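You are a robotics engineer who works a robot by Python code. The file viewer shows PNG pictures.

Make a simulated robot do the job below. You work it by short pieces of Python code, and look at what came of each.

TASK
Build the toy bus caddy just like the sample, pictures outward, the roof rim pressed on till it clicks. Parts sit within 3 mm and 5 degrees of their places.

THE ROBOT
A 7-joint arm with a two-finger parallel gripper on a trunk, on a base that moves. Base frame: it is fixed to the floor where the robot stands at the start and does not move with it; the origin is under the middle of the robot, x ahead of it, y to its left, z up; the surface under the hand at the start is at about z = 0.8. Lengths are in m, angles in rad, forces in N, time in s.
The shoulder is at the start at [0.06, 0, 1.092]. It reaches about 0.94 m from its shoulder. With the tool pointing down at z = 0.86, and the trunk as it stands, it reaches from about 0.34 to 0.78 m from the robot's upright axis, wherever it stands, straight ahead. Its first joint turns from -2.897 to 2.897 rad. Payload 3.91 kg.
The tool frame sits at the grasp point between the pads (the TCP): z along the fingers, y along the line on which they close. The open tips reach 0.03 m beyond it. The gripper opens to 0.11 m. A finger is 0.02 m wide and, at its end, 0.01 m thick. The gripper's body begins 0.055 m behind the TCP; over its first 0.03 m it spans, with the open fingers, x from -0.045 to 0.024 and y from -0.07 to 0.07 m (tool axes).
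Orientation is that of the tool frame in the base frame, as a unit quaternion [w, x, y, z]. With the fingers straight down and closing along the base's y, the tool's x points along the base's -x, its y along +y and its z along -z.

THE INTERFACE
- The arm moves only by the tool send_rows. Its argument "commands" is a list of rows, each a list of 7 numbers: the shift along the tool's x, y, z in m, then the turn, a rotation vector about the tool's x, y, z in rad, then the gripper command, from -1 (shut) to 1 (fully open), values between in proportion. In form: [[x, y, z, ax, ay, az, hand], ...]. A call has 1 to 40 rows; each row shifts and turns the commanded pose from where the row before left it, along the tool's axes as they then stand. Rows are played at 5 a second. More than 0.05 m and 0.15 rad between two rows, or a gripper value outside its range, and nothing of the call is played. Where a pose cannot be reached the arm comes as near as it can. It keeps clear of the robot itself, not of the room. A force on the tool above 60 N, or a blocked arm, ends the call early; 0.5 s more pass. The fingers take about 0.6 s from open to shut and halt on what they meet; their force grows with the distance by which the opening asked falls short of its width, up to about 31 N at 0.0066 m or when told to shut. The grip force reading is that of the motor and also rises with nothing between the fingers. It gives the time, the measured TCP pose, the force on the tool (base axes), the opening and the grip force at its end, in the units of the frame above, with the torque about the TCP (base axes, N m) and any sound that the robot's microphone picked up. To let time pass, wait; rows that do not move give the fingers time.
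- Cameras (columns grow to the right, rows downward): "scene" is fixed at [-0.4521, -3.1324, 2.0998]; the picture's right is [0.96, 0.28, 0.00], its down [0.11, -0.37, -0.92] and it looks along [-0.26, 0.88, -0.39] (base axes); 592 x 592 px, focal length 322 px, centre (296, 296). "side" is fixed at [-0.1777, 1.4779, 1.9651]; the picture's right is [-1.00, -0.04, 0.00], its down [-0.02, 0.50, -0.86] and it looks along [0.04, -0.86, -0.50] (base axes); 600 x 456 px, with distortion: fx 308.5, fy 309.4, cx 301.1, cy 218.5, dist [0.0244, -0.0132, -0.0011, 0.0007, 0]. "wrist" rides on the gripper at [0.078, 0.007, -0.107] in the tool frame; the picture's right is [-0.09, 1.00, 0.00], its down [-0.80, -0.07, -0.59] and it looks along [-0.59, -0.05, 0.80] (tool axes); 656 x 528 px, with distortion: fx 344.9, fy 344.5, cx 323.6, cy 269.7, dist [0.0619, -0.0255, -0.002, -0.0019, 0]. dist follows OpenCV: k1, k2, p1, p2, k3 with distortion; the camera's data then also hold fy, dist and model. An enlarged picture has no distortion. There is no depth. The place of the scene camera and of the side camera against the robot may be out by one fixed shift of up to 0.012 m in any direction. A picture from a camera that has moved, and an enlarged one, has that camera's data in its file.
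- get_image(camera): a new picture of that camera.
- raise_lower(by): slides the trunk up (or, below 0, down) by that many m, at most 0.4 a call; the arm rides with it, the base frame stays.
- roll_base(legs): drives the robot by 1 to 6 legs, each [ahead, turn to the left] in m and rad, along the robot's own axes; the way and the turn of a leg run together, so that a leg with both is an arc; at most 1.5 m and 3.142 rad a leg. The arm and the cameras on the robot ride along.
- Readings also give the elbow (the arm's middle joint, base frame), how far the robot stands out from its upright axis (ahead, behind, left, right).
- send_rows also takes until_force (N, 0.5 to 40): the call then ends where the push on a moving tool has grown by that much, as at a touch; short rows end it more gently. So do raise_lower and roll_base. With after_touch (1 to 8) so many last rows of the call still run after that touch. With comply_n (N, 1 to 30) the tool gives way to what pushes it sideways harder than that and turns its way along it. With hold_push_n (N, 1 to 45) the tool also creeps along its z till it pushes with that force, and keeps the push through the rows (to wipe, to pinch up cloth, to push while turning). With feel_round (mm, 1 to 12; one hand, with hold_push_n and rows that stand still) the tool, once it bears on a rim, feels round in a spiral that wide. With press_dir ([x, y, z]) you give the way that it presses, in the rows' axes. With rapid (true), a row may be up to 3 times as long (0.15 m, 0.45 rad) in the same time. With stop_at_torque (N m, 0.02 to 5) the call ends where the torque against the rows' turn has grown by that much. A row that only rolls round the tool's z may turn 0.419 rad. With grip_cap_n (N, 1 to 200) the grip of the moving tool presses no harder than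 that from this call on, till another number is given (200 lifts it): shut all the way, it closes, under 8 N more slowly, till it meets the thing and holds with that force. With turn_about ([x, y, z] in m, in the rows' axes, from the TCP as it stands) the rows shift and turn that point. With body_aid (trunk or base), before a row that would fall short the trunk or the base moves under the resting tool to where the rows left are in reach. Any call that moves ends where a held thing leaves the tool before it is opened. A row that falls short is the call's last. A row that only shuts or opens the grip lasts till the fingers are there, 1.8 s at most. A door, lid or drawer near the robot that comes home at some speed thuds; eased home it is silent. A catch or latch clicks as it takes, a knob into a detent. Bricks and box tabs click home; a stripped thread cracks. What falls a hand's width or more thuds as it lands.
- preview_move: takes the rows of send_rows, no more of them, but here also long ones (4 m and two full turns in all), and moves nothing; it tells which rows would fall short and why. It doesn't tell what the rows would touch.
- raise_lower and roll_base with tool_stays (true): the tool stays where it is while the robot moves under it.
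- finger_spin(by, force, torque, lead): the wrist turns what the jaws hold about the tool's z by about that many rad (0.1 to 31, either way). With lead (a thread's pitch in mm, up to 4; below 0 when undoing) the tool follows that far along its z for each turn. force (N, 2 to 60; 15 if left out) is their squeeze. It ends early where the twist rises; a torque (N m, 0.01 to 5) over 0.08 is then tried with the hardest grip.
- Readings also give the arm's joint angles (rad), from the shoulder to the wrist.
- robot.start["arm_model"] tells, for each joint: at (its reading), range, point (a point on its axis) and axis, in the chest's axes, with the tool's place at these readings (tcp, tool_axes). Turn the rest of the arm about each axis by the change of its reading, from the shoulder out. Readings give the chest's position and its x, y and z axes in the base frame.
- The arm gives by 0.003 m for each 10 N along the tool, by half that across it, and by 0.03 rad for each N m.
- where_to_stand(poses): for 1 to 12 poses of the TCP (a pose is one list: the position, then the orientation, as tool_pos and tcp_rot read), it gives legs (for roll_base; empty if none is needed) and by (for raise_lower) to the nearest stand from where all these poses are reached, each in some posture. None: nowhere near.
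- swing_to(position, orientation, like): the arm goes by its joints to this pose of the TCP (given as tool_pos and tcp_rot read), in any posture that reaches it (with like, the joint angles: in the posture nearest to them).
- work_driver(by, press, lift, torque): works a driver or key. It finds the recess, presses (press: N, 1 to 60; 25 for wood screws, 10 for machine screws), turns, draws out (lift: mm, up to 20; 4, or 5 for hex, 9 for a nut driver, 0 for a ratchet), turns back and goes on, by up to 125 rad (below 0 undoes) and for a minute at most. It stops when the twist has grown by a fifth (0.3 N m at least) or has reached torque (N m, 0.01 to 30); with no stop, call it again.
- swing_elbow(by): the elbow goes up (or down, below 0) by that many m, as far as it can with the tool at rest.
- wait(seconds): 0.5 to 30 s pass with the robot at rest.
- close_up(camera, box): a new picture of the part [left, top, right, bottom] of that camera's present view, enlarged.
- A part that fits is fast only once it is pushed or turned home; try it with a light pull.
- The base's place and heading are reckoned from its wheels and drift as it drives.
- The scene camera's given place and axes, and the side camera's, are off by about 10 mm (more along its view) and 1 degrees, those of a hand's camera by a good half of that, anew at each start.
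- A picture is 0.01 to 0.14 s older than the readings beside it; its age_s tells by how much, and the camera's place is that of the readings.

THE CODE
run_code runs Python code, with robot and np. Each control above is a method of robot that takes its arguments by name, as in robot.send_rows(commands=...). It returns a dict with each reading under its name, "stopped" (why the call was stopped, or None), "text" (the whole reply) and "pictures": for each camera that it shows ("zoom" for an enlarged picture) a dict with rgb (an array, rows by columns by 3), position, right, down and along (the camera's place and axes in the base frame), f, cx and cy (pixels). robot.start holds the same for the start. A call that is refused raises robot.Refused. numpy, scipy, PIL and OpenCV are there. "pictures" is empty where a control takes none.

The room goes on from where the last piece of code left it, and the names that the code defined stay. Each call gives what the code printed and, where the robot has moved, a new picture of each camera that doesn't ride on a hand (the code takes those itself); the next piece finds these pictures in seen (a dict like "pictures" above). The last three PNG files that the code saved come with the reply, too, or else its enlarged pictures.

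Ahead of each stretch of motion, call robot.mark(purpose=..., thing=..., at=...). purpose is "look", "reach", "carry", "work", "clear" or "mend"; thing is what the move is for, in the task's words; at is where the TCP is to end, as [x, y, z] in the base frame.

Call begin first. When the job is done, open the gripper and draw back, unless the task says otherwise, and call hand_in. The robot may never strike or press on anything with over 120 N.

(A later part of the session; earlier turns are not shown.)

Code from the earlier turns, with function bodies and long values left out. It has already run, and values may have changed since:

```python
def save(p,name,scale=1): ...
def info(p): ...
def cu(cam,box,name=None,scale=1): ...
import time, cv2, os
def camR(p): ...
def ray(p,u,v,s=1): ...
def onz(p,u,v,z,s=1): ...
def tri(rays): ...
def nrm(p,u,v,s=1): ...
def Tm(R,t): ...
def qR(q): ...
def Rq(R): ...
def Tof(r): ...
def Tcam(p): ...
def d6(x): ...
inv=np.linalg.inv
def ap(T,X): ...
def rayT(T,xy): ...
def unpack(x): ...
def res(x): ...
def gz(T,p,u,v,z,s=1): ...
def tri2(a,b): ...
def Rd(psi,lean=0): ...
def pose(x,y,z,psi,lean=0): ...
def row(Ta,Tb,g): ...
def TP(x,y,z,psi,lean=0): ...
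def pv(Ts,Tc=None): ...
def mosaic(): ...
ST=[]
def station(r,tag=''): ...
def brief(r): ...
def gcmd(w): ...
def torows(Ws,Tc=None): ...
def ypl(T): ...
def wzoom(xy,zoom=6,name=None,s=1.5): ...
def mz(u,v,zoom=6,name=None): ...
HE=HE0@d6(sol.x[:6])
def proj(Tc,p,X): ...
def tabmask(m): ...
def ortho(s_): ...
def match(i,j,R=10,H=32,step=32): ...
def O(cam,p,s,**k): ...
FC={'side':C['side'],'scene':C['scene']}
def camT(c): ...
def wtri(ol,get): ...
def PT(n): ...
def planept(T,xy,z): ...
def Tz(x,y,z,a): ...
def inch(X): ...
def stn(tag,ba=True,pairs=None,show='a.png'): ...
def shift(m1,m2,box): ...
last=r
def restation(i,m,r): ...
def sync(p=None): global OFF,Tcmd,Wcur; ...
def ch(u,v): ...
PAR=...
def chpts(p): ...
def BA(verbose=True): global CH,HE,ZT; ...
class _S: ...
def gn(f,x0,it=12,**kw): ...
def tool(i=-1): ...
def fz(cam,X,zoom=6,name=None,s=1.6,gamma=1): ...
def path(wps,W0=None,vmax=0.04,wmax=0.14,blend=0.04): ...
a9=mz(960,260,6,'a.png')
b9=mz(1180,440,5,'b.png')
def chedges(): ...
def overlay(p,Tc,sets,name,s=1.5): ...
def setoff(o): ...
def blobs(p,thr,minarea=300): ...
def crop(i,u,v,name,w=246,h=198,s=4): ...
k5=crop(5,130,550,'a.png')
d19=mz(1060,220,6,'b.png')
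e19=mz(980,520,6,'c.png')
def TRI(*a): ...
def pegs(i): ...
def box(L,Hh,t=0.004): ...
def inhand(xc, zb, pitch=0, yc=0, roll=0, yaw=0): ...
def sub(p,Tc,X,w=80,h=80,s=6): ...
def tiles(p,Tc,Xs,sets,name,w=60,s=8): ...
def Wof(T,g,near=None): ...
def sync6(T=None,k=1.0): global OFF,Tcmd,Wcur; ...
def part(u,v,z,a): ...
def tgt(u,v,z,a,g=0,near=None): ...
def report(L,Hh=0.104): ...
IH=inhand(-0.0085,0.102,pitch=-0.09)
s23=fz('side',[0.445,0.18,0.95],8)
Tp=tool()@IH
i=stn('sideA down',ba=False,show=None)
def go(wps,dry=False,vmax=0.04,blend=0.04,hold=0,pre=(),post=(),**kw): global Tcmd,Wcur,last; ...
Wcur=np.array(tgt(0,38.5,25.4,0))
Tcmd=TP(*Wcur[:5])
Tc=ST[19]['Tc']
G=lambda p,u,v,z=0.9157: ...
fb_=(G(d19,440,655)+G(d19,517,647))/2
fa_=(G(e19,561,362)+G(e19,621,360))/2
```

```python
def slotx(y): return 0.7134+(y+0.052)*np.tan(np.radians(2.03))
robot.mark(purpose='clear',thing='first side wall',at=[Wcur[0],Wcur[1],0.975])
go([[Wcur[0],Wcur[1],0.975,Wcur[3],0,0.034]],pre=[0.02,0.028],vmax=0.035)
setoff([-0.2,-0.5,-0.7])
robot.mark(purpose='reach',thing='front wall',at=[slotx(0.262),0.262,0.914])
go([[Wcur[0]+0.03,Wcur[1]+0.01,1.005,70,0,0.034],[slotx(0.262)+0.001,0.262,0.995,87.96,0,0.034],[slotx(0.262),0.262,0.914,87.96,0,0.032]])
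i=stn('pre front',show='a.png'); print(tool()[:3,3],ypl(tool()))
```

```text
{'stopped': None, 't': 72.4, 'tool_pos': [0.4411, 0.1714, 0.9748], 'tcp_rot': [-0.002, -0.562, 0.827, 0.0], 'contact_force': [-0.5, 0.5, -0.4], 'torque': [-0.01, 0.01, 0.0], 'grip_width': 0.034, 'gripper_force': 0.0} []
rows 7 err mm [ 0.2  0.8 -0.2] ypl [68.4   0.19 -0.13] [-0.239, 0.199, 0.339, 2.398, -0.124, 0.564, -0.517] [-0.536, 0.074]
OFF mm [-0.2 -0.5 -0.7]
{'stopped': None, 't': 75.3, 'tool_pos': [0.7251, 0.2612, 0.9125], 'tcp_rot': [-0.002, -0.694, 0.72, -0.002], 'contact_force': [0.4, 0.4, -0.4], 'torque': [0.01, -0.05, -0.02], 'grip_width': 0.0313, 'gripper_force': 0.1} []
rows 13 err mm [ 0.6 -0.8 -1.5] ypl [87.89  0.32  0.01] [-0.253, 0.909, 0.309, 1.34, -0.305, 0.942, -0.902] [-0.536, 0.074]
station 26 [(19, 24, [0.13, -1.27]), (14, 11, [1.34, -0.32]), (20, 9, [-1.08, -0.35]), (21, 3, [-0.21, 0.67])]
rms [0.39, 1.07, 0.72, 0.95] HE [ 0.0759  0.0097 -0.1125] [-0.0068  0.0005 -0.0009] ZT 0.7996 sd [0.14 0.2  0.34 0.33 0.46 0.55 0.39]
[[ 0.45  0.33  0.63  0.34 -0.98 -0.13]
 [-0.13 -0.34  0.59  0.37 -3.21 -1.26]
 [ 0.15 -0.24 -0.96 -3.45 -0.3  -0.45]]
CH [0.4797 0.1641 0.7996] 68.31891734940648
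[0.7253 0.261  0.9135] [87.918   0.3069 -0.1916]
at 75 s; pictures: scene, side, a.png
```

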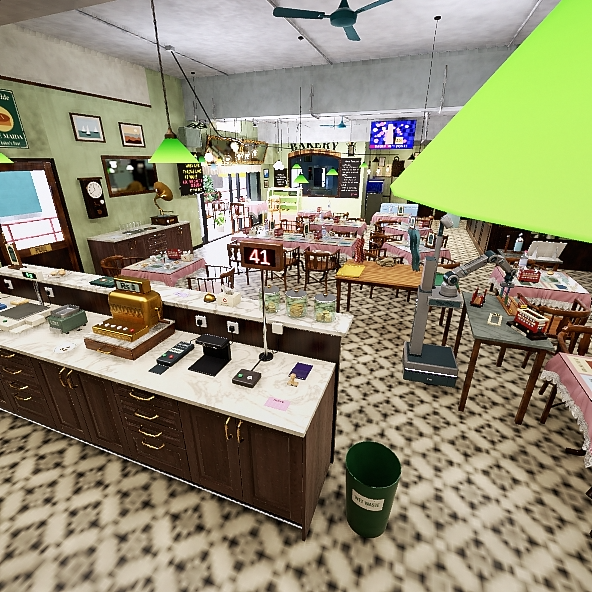

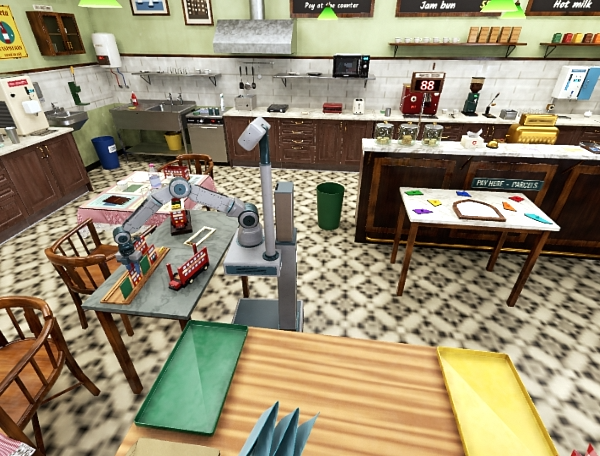

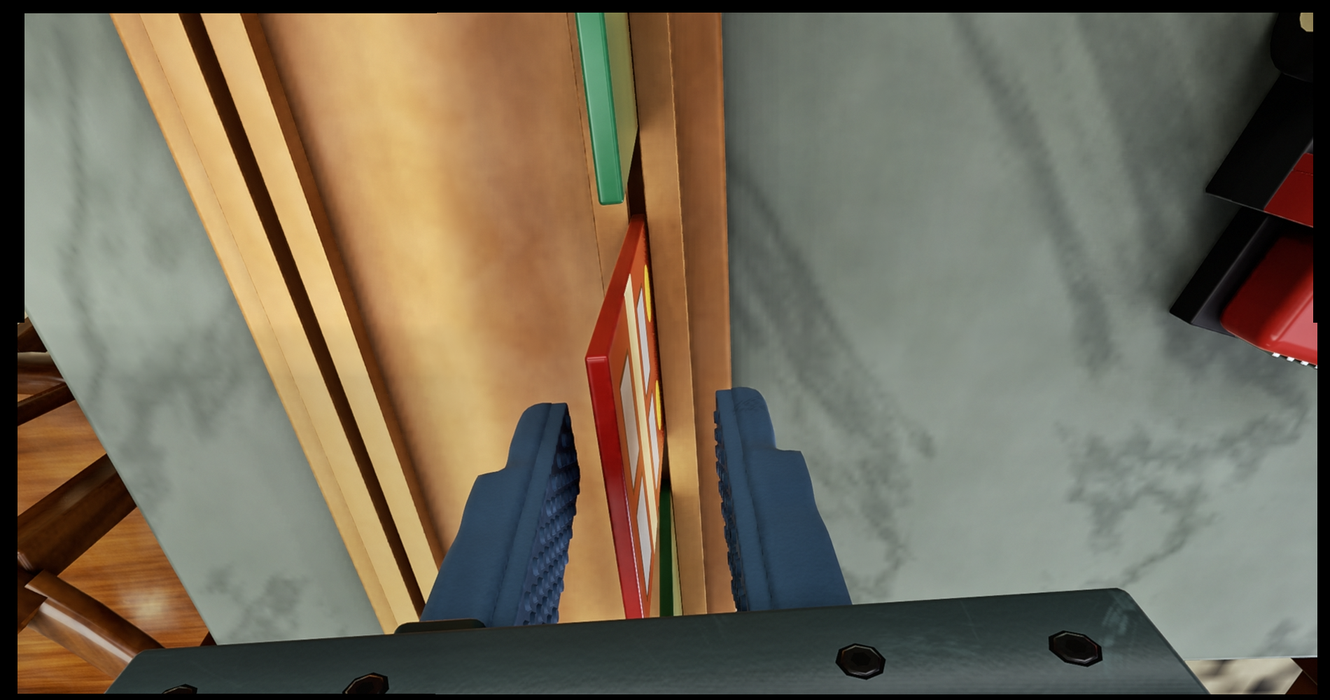

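```python
go([],post=[0.016,0.006,0,0,0])
i=stn('grip front',ba=False,show=None); BA(False); Tg=tool(); print(Tg[:3,3],ypl(Tg))
IH=inhand(-0.001,Tg[2,3]-0.811,pitch=-ypl(Tg)[1])
UE=(PAR['L']-PAR['gc'])*1000; print(UE)
w=tgt(UE,0,143,-90,near=-21)
robot.mark(purpose='carry',thing='front wall',at=tgt(UE,0,25.4,-90)[:3])
x,y=Wcur[:2]
go([[x,y,0.96,87.96,0,0],[x-0.02,y,1.07,80,0,0],w[:2]+[1.075]+w[3:],w],hold=1)
i=stn('front above',ba=False,show=None); BA(False); report(0.0667); overlay(ST[i]['m'],ST[i]['Tc'],[chedges(),ap(tool()@IH,box(0.0667,0.105))],'a.png',0.7)
a28=mz(630,270,6,'b.png')
```

```text
{'stopped': None, 't': 77.1, 'tool_pos': [0.7251, 0.2604, 0.9138], 'tcp_rot': [-0.002, -0.694, 0.72, -0.002], 'contact_force': [0.7, -0.2, -0.1], 'torque': [0.02, 0.01, -0.01], 'grip_width': 0.0032, 'gripper_force': 31.3} ['mean force: [-0.02, -0.17, 0.12]']
rows 5 err mm [ 0.6 -1.6 -0.2] ypl [87.89  0.32  0.01] [-0.255, 0.906, 0.309, 1.344, -0.305, 0.941, -0.901] [-0.536, 0.074]
station 27 [(26, 56, [0.09, -0.17]), (19, 23, [0.45, -1.39]), (14, 16, [1.22, -0.47]), (20, 7, [0.03, -0.82])]
[0.7247 0.2608 0.9139] [87.8857  0.2877 -0.1226]
99.43658903609676
{'stopped': None, 't': 81.5, 'tool_pos': [0.5151, 0.257, 1.0443], 'tcp_rot': [-0.002, 0.185, 0.983, -0.001], 'contact_force': [-0.6, -0.6, -0.2], 'torque': [-0.03, -0.01, 0.01], 'grip_width': 0.0032, 'gripper_force': 30.8} []
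rows 21 err mm [-0.9  0.3 -1.2] ypl [-21.32   0.2    0.15] [-0.6, 0.284, 0.037, 1.983, -0.01, 0.878, 1.016] [-0.536, 0.074]
station 28 [(2, 50, [-0.14, -0.46]), (1, 46, [-0.11, -0.47]), (0, 23, [-0.15, -0.39]), (5, 45, [-0.08, -0.64])]
low ends [[99.77, -32.69, 142.14], [99.42, 34.01, 142.02]] top mid [ 99.81   0.84 246.08] ypl [-21.39   0.19   0.12]
at 81 s; pictures: scene, side, a.png, b.png
```

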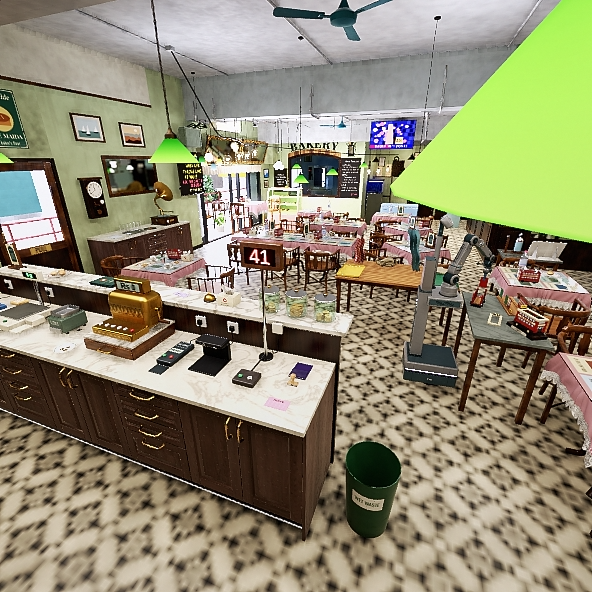

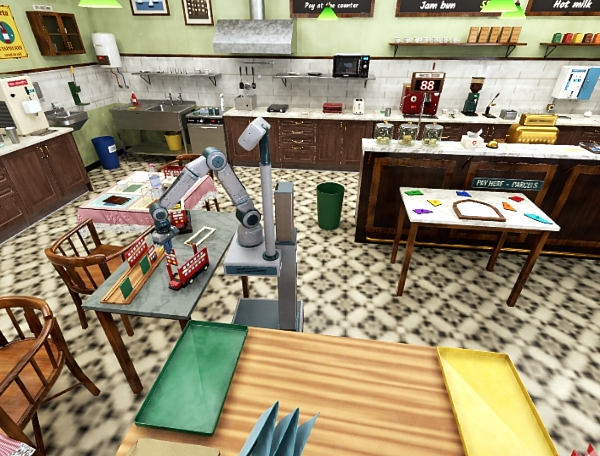

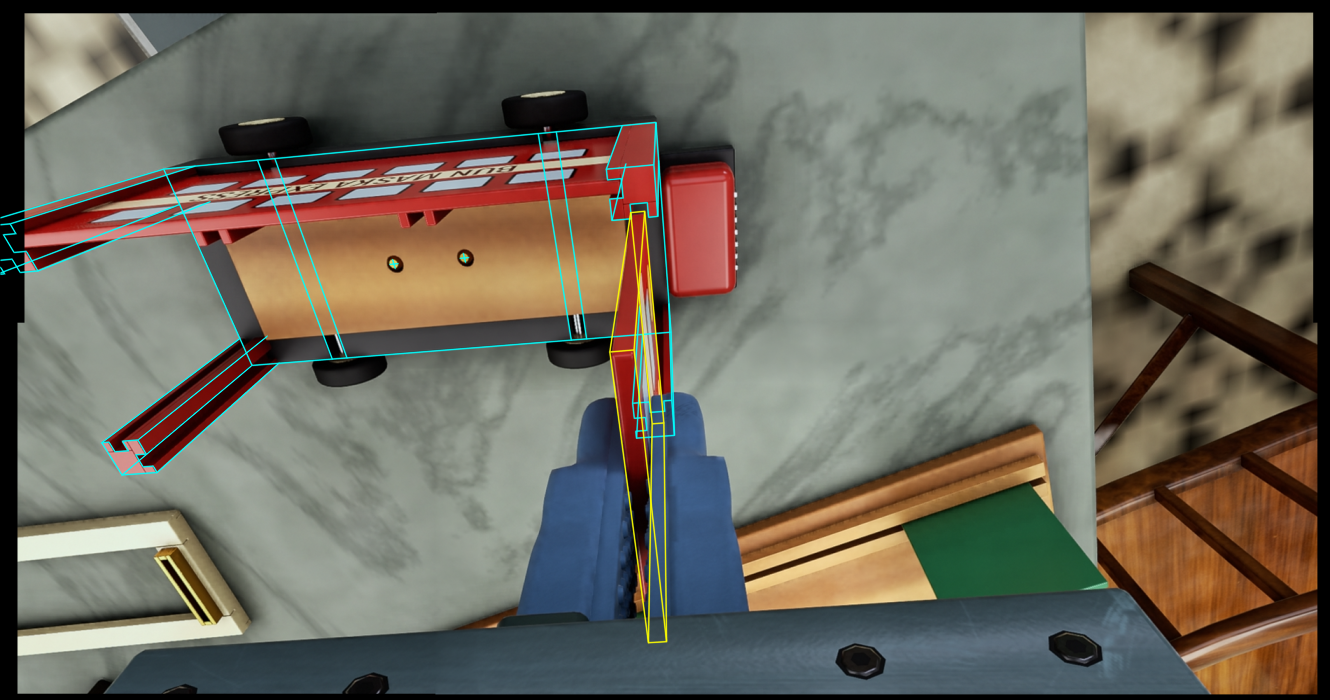

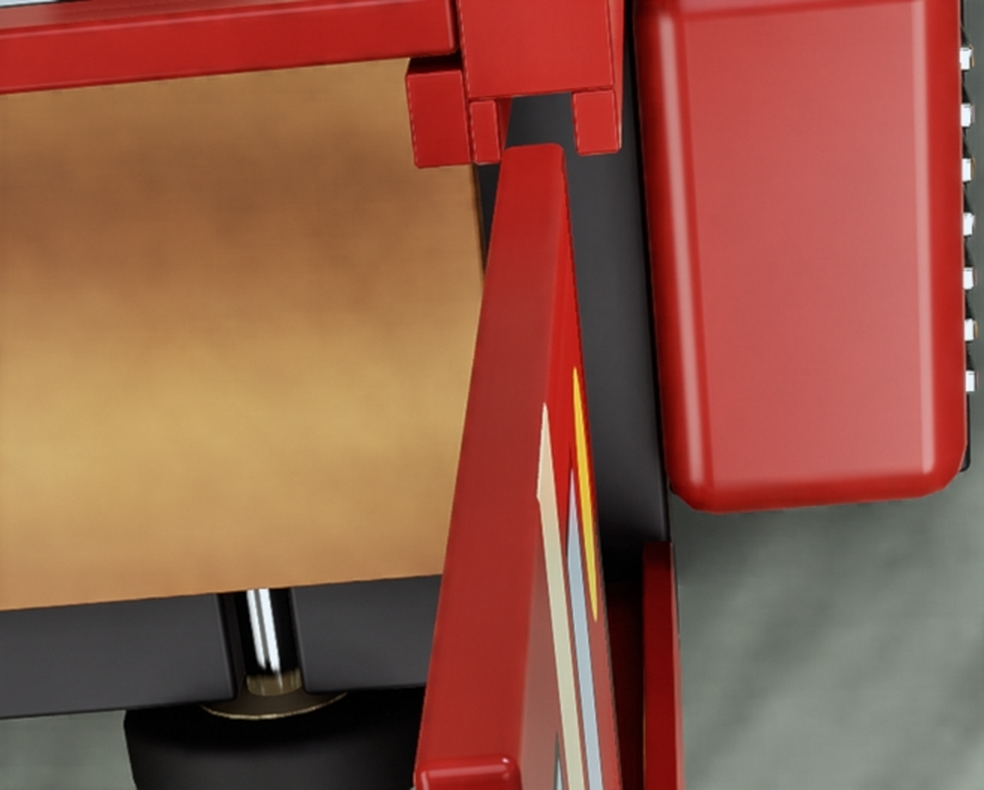

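```python
O(28,a28,1.5,FLc=(415,169),FLe2=(501,162),FLe1=(578,156),FLb=(620,152),FLk=(468,99)); pegs(28); BA(False)
zb=IH[2,3]; G=lambda p,u,v,z: (gz(HE,p,u,v,z,1.5)*1000).round(2)
print(zb,G(a28,503,147,zb),G(a28,563,142,zb),G(a28,622,785,zb),G(a28,414,766,zb-0.1048),G(a28,520,760,zb-0.1048))
xn=(G(a28,503,147,zb)[0]+G(a28,563,142,zb)[0])/2000
IH[0,3]=xn-0.0333; report(0.0666)
sync6(k=0.5)
go([tgt(UE,0,132.3,-90)],vmax=0.004,hold=1,until_force=3)
i=stn('front above2',ba=False,show=None); pegs(i); BA(False); report(0.0666)
def look(X,name='a.png',sets=(),zoom=6):
    q=ap(inv(ST[-1]['Tc']),X); p=wzoom(q[:2]/q[2],zoom); overlay(p,ST[-1]['Tc'],sets,name); return p
a29=look(ap(tool()@IH,[-0.033,0,0]))
```

```text
g1 px shift [-0.47 -0.24] area 0.52
g2 px shift [-0.38 -0.37] area 0.51
0.10292296614336449 [ 31.78  -1.84 102.92] [ 31.75   2.02 102.92] [-11.44   2.06 102.92] [32.45 -1.8  -1.88] [32.34  2.14 -1.88]
low ends [[99.83, -33.31, 142.07], [99.51, 33.29, 141.97]] top mid [ 99.92   0.15 246.02] ypl [-21.41   0.2    0.14]
OFF [-0.47 -0.16 -1.16] drot [ 0.14 -0.08 -0.28]
{'stopped': None, 't': 82.8, 'tool_pos': [0.5153, 0.2558, 1.0337], 'tcp_rot': [-0.002, 0.19, 0.982, -0.002], 'contact_force': [0.7, 0.4, 0.0], 'torque': [-0.02, -0.03, 0.01], 'grip_width': 0.0032, 'gripper_force': 30.6} []
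rows 6 err mm [-0.1 -1.1 -1.1] ypl [-21.9    0.18   0.27] [-0.602, 0.298, 0.035, 1.998, -0.012, 0.85, 1.025] [-0.536, 0.074]
station 29 [(28, 127, [0.52, -0.96]), (2, 47, [0.27, -1.3]), (1, 45, [0.3, -1.32]), (0, 22, [0.3, -1.2])]
g1 px shift [-2.05  2.44] area 0.49
g2 px shift [-2.25  2.4 ] area 0.48
low ends [[98.51, -32.97, 131.66], [98.75, 33.63, 131.53]] top mid [ 98.92   0.53 235.59] ypl [-21.88   0.17   0.16]
at 83 s; pictures: scene, side, a.png
```

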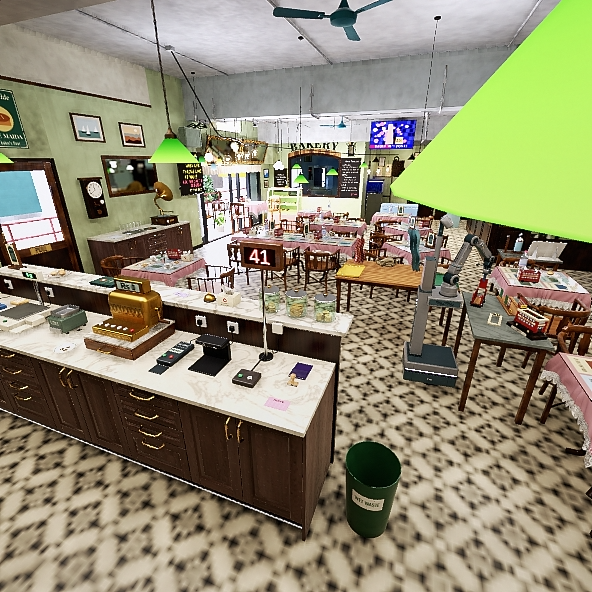

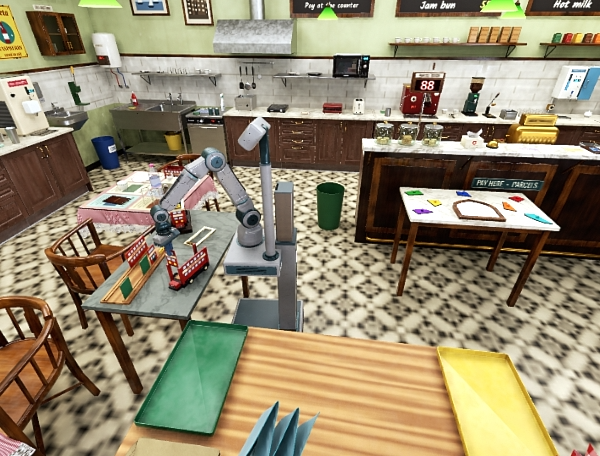

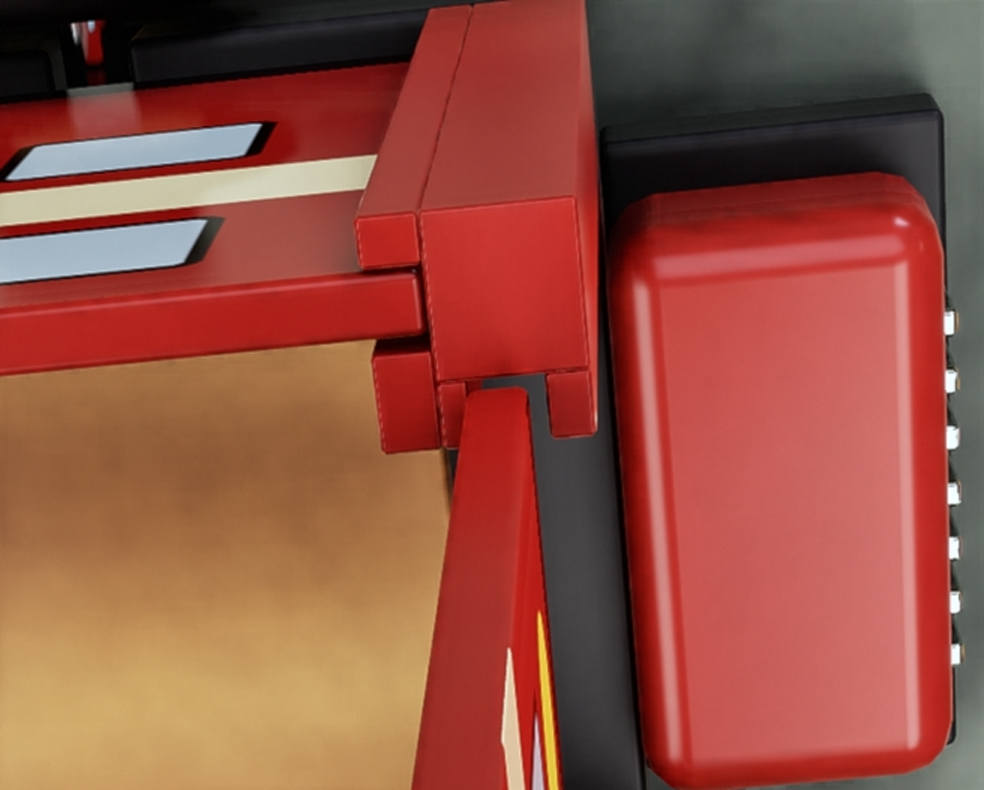

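```python
sync6(k=0.45)
def enter(u,v,a,z0,z1,f=3,step=0.002):
    global Tcmd,Wcur,last
    zs=[z0,z0-0.2,z0-0.6]+list(np.arange(z0-2,z1-0.01,-step*1000)); Ws=np.array([tgt(u,v,z,a,g=Wcur[5]) for z in zs]); rows,Te=torows(Ws)
    last=robot.send_rows(commands=rows,until_force=f); brief(last)
    if last['stopped']: Wcur=Ws[-1].copy(); Wcur[2]=last['tool_pos'][2]; Tcmd=TP(*Wcur[:5])
    else: Wcur=Ws[-1].copy(); Tcmd=Te
enter(UE,0,-90,132.2,124)
i=stn('front enter',ba=False,show=None); pegs(i); BA(False); report(0.0666)
a29=look(ap(tool()@IH,[-0.033,0,0]))
```

```text
OFF [-0.78 -0.32 -1.43] drot [ 0.16 -0.11  0.2 ]
{'stopped': None, 't': 84.7, 'tool_pos': [0.5154, 0.2563, 1.0277], 'tcp_rot': [-0.001, 0.19, 0.982, 0.0], 'contact_force': [-0.2, -0.2, -0.8], 'torque': [0.05, 0.0, 0.02], 'grip_width': 0.0032, 'gripper_force': 30.6} []
station 30 [(29, 123, [0.49, 1.05]), (28, 127, [1.28, -0.03]), (2, 46, [0.63, -0.69]), (1, 46, [0.62, -0.7])]
g1 px shift [0.29 1.65] area 0.52
g2 px shift [0.37 1.78] area 0.5
low ends [[98.76, -33.37, 124.82], [98.97, 33.23, 124.69]] top mid [ 98.93   0.14 228.76] ypl [-21.87   0.17   0.03]
at 85 s; pictures: scene, side, a.png
```

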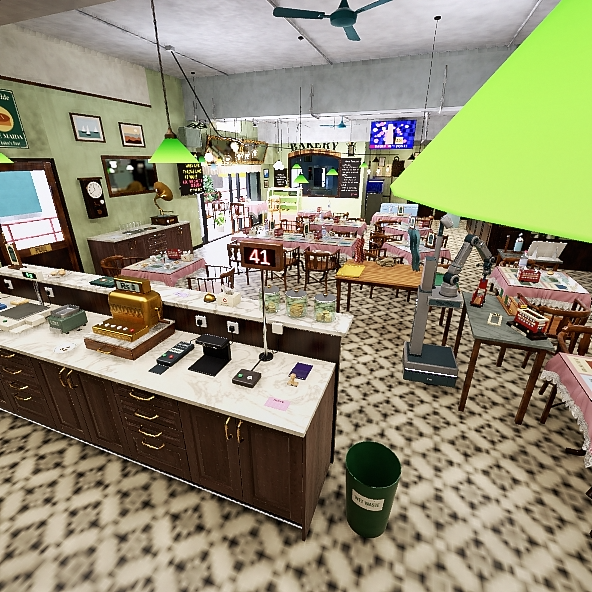

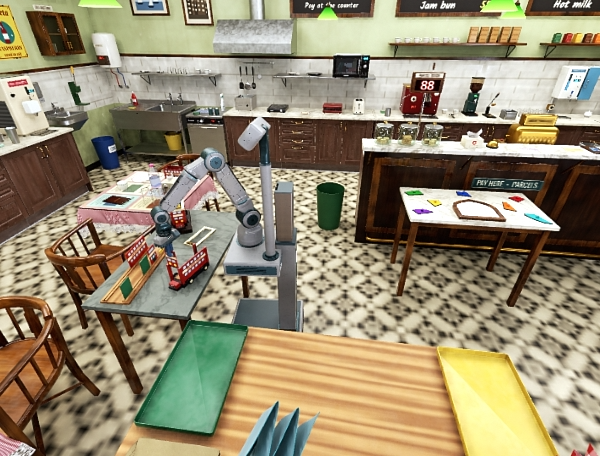

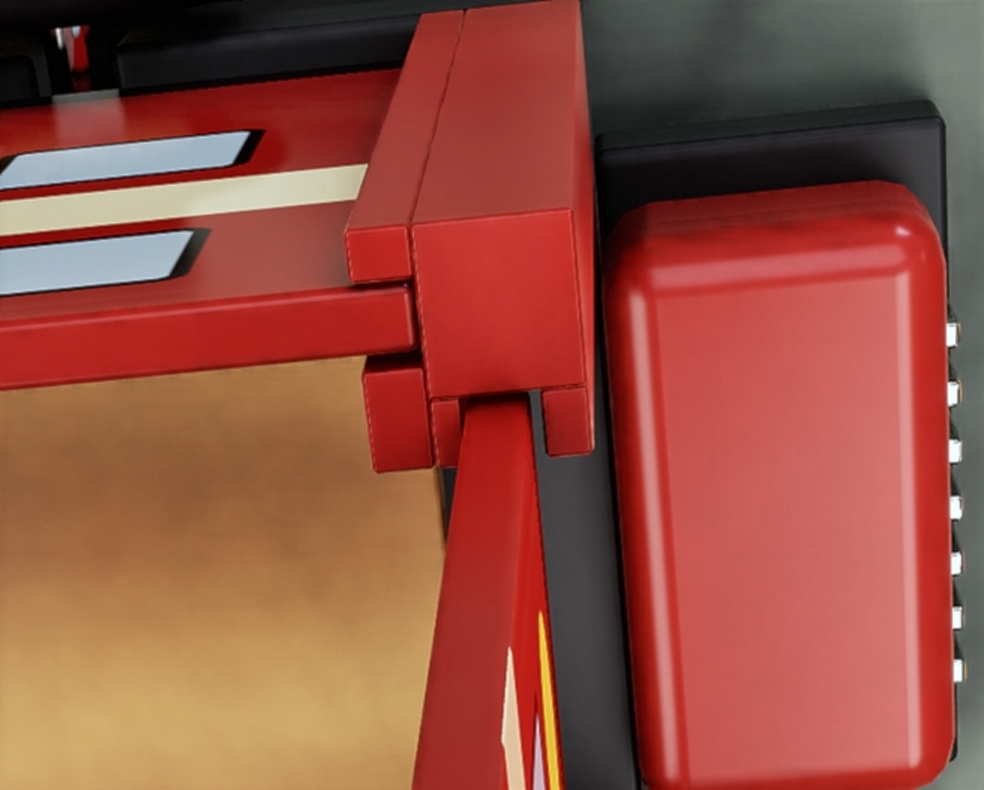

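```python
sync6(k=0.6)
go([tgt(UE,0,23.0,-90)],vmax=0.005,until_force=6)
i=stn('front down',ba=False,show=None); BA(False); report(0.0666); overlay(ST[i]['m'],ST[i]['Tc'],[chedges()],'a.png',0.7)
s25=fz('side',[0.47,0.2,0.88],8,'b.png')
ra_=gz(ST[5]['Tc'],k5,905,790,0.9157); print('rear wall ends',TRI((5,k5,77,77,1),(9,b9,590,491,1.5))[0],ra_)
```

```text
OFF [-0.95 -0.58 -1.08] drot [ 0.03 -0.11  0.19]
{'stopped': None, 't': 89.4, 'tool_pos': [0.5149, 0.2582, 0.9278], 'tcp_rot': [-0.003, 0.19, 0.982, -0.002], 'contact_force': [-0.2, -0.6, 5.9], 'torque': [-0.03, 0.05, 0.01], 'grip_width': 0.0032, 'gripper_force': 31.4} []
rows 22 err mm [-0.6  1.4  2.1] ypl [-21.9    0.29   0.29] [-0.609, 0.499, 0.028, 2.073, -0.021, 0.574, 1.033] [-0.536, 0.074]
station 31 [(30, 80, [-1.21, 0.73]), (29, 81, [-0.64, 1.93]), (28, 81, [0.1, 0.79]), (27, 35, [-1.36, 1.56])]
low ends [[99.33, -32.9, 25.05], [99.54, 33.7, 24.98]] top mid [ 99.75   0.51 129.01] ypl [-21.86   0.22   0.17]
rear wall ends [0.7197 0.0486 0.9159] [0.7223 0.1154 0.9157]
at 89 s; pictures: scene, side, a.png, b.png
```

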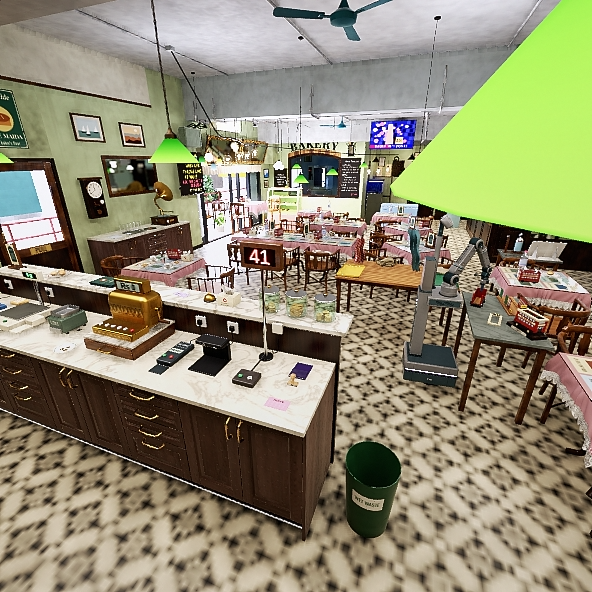

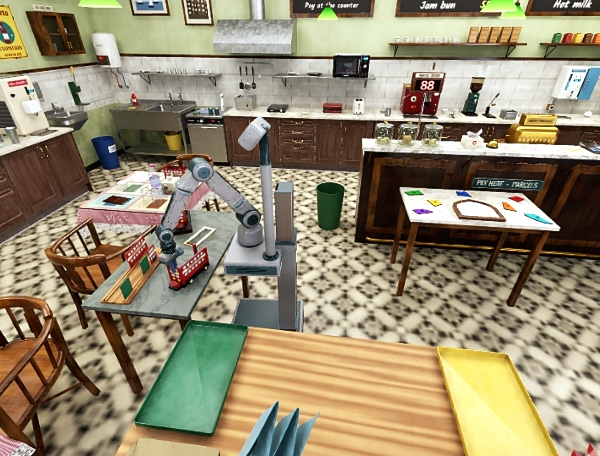

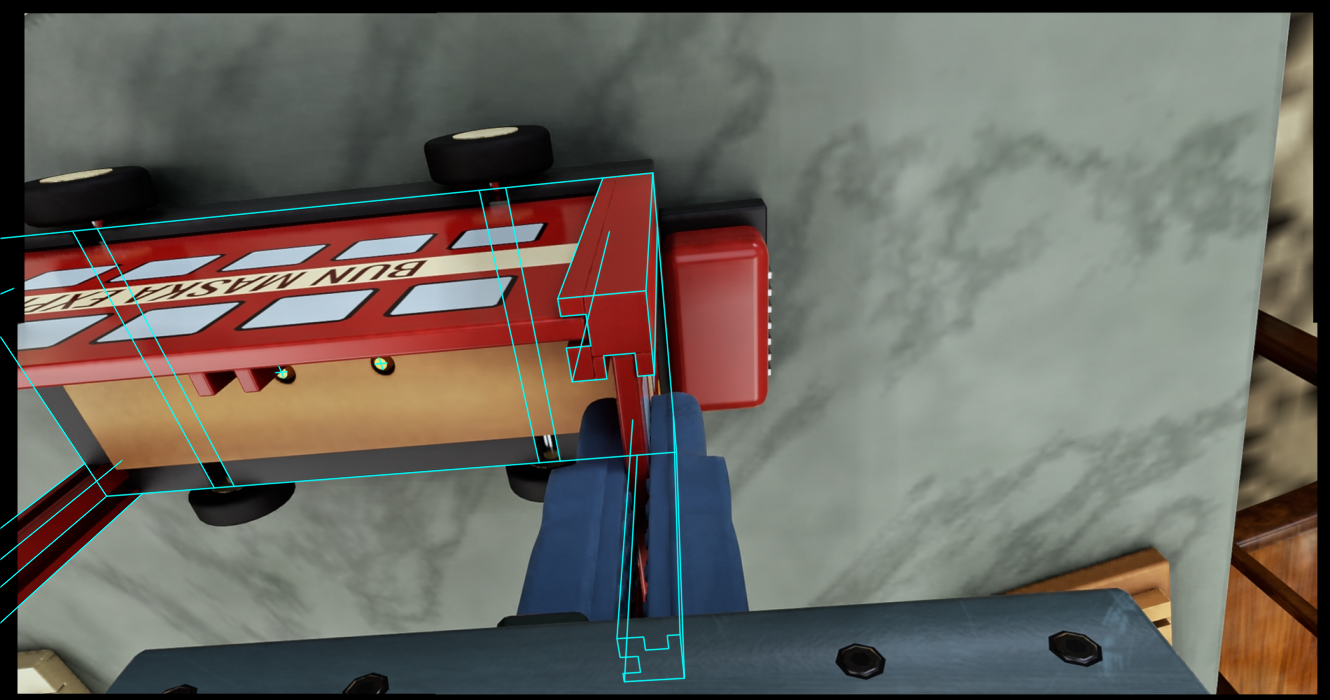

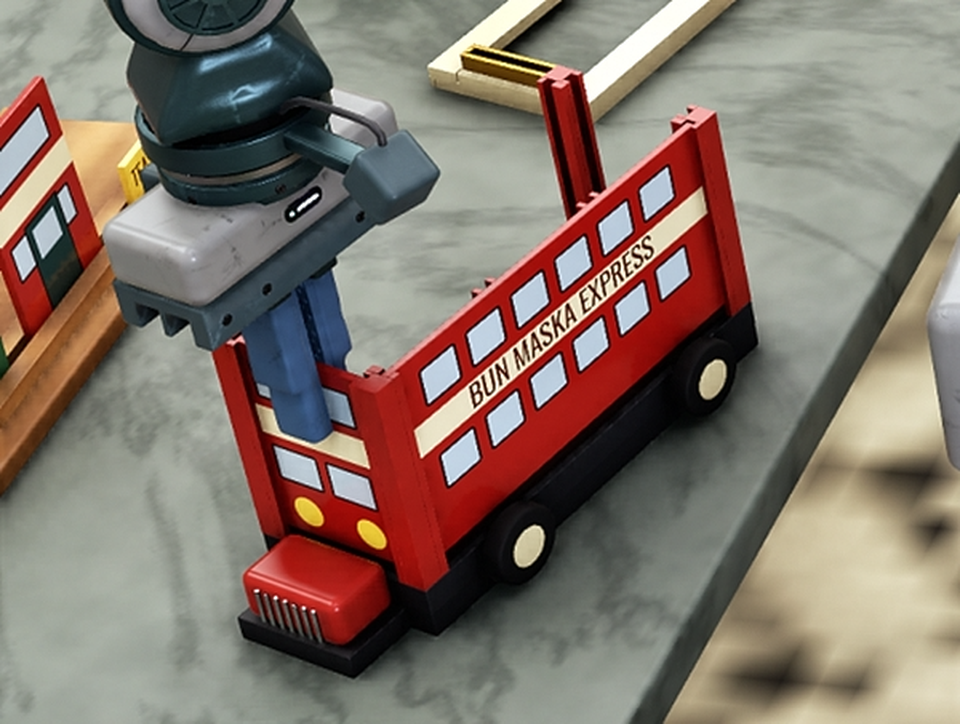

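```python
print(pv([TP(0.7,0.08,1.05,-92),TP(*ch(-99.4,0),1.07,-21.7),TP(*ch(-99.4,0),1.0,-21.7),TP(*ch(-99.4,0),0.925,-21.7)],Tcmd))
robot.mark(purpose='clear',thing='front wall',at=[Wcur[0],Wcur[1],0.975])
go([[Wcur[0],Wcur[1],0.975,Wcur[3],0,0.034]],pre=[0.02,0.028],vmax=0.035)
setoff([0.0,-0.8,-0.9])
robot.mark(purpose='reach',thing='rear wall',at=[slotx(0.082),0.082,0.914])
go([[Wcur[0]+0.02,Wcur[1]-0.015,1.005,-27,0,0.034],[slotx(0.082)+0.001,0.082,0.995,-92.04,0,0.034],[slotx(0.082),0.082,0.914,-92.04,0,0.032]])
i=stn('pre rear',ba=False,show='a.png'); BA(False); print(tool()[:3,3],ypl(tool()),slotx(0.082))
```

```text
every row is in reach
{'stopped': None, 't': 91.9, 'tool_pos': [0.5154, 0.2561, 0.9738], 'tcp_rot': [-0.002, 0.187, 0.982, -0.001], 'contact_force': [-0.6, -0.7, -0.2], 'torque': [0.0, -0.01, 0.04], 'grip_width': 0.0339, 'gripper_force': 0.1} []
rows 7 err mm [-0.1 -0.7 -1.2] ypl [-21.56   0.2    0.16] [-0.606, 0.401, 0.031, 2.054, -0.016, 0.689, 1.023] [-0.536, 0.074]
OFF mm [ 0.  -0.8 -0.9]
{'stopped': None, 't': 95.1, 'tool_pos': [0.7174, 0.0837, 0.9131], 'tcp_rot': [-0.004, 0.718, 0.696, 0.0], 'contact_force': [-0.1, -0.3, -0.7], 'torque': [0.0, -0.01, -0.01], 'grip_width': 0.0311, 'gripper_force': 0.2} []
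rows 14 err mm [-0.7  1.7 -0.9] ypl [-91.78   0.32   0.33] [-0.328, 0.771, -0.262, 1.613, 0.262, 0.796, 1.555] [-0.536, 0.074]
station 32 [(2, 66, [0.24, 0.55]), (1, 62, [0.26, 0.55]), (5, 60, [0.3, 0.33]), (28, 42, [0.36, 1.0])]
[0.7173 0.0834 0.9131] [-91.7741   0.1743   0.3287] 0.7181496321987618
at 95 s; pictures: scene, side, a.png
```

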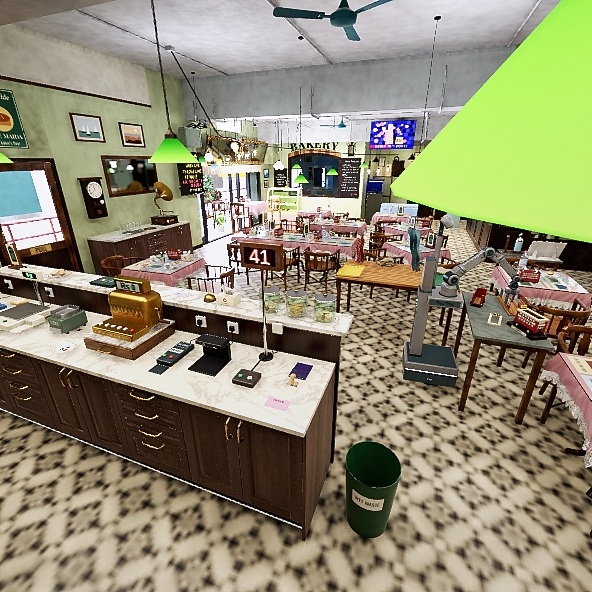

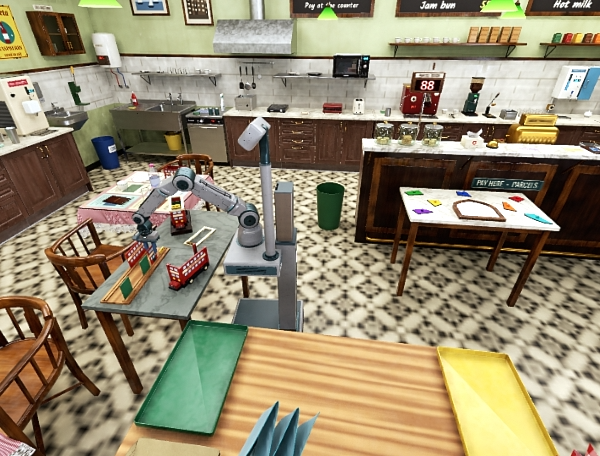

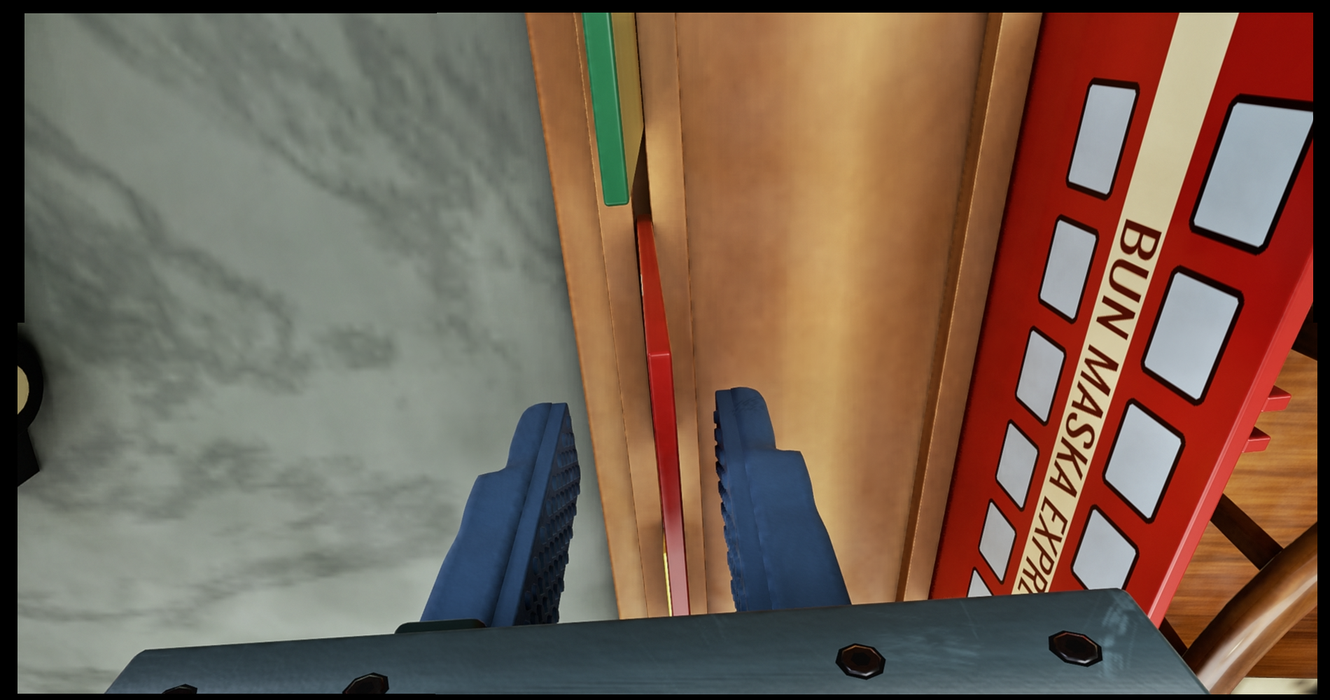

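```python
r32=mz(1260,420,6,'c.png')
sync6(k=0.5)
go([[slotx(0.082),0.082,0.914,-92.04,0,0.016]],vmax=0.01,post=[0.006,0,0,0])
i=stn('grip rear',ba=False,show=None); BA(False); Tg=tool(); print(Tg[:3,3],ypl(Tg))
IH=inhand(0.082-Tg[1,3],Tg[2,3]-0.8112,pitch=-ypl(Tg)[1])
w=tgt(-UE,0,143,-90,near=-21)
robot.mark(purpose='carry',thing='rear wall',at=tgt(-UE,0,25.4,-90)[:3])
x,y=Wcur[:2]
go([[x,y,0.96,-92.04,0,0],[x-0.02,y,1.07,-86,0,0],w[:2]+[1.075]+w[3:],w],hold=1)
i=stn('rear above',ba=False,show=None); pegs(i); BA(False); report(0.0667); overlay(ST[i]['m'],ST[i]['Tc'],[chedges(),ap(tool()@IH,box(0.0667,0.105))],'a.png',0.7)
a34=mz(630,275,6,'b.png')
```

```text
OFF [-0.43 -0.1  -1.36] drot [ 0.33  0.17 -0.27]
{'stopped': None, 't': 96.6, 'tool_pos': [0.7171, 0.0817, 0.9131], 'tcp_rot': [0.003, 0.718, 0.696, 0.002], 'contact_force': [-0.4, -0.1, 0.5], 'torque': [0.01, 0.04, -0.01], 'grip_width': 0.0031, 'gripper_force': 30.6} ['mean force: [-0.24, -0.23, 0.32]']
rows 5 err mm [-1.  -0.3 -0.9] ypl [-91.78  -0.07  -0.41] [-0.333, 0.768, -0.267, 1.621, 0.258, 0.78, 1.557] [-0.536, 0.074]
station 33 [(2, 72, [-0.1, -0.75]), (32, 74, [-0.37, -1.29]), (1, 68, [-0.08, -0.75]), (5, 68, [-0.06, -0.96])]
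[0.7174 0.0824 0.913 ] [-91.7738  -0.1807  -0.3631]
{'stopped': None, 't': 100.0, 'tool_pos': [0.4406, 0.0724, 1.0439], 'tcp_rot': [0.002, 0.187, 0.982, -0.001], 'contact_force': [0.6, 0.4, 0.1], 'torque': [-0.01, 0.01, 0.0], 'grip_width': 0.0031, 'gripper_force': 31.3} []
rows 16 err mm [-1.6  0.4 -0.7] ypl [-21.56  -0.25   0.07] [-0.41, -0.066, -0.147, 2.436, -0.021, 0.766, 0.654] [-0.536, 0.074]
station 34 [(0, 78, [-0.46, -0.12]), (2, 58, [0.78, 0.18]), (28, 21, [0.74, 0.55]), (29, 19, [0.28, 1.36])]
g1 px shift [2.42 0.28] area 0.52
g2 px shift [2.63 0.52] area 0.52
low ends [[-99.9, -31.97, 141.17], [-100.13, 34.73, 140.99]] top mid [-99.82   1.66 245.08] ypl [-21.48  -0.34   0.11]
at 100 s; pictures: scene, side, c.png, a.png, b.png
```

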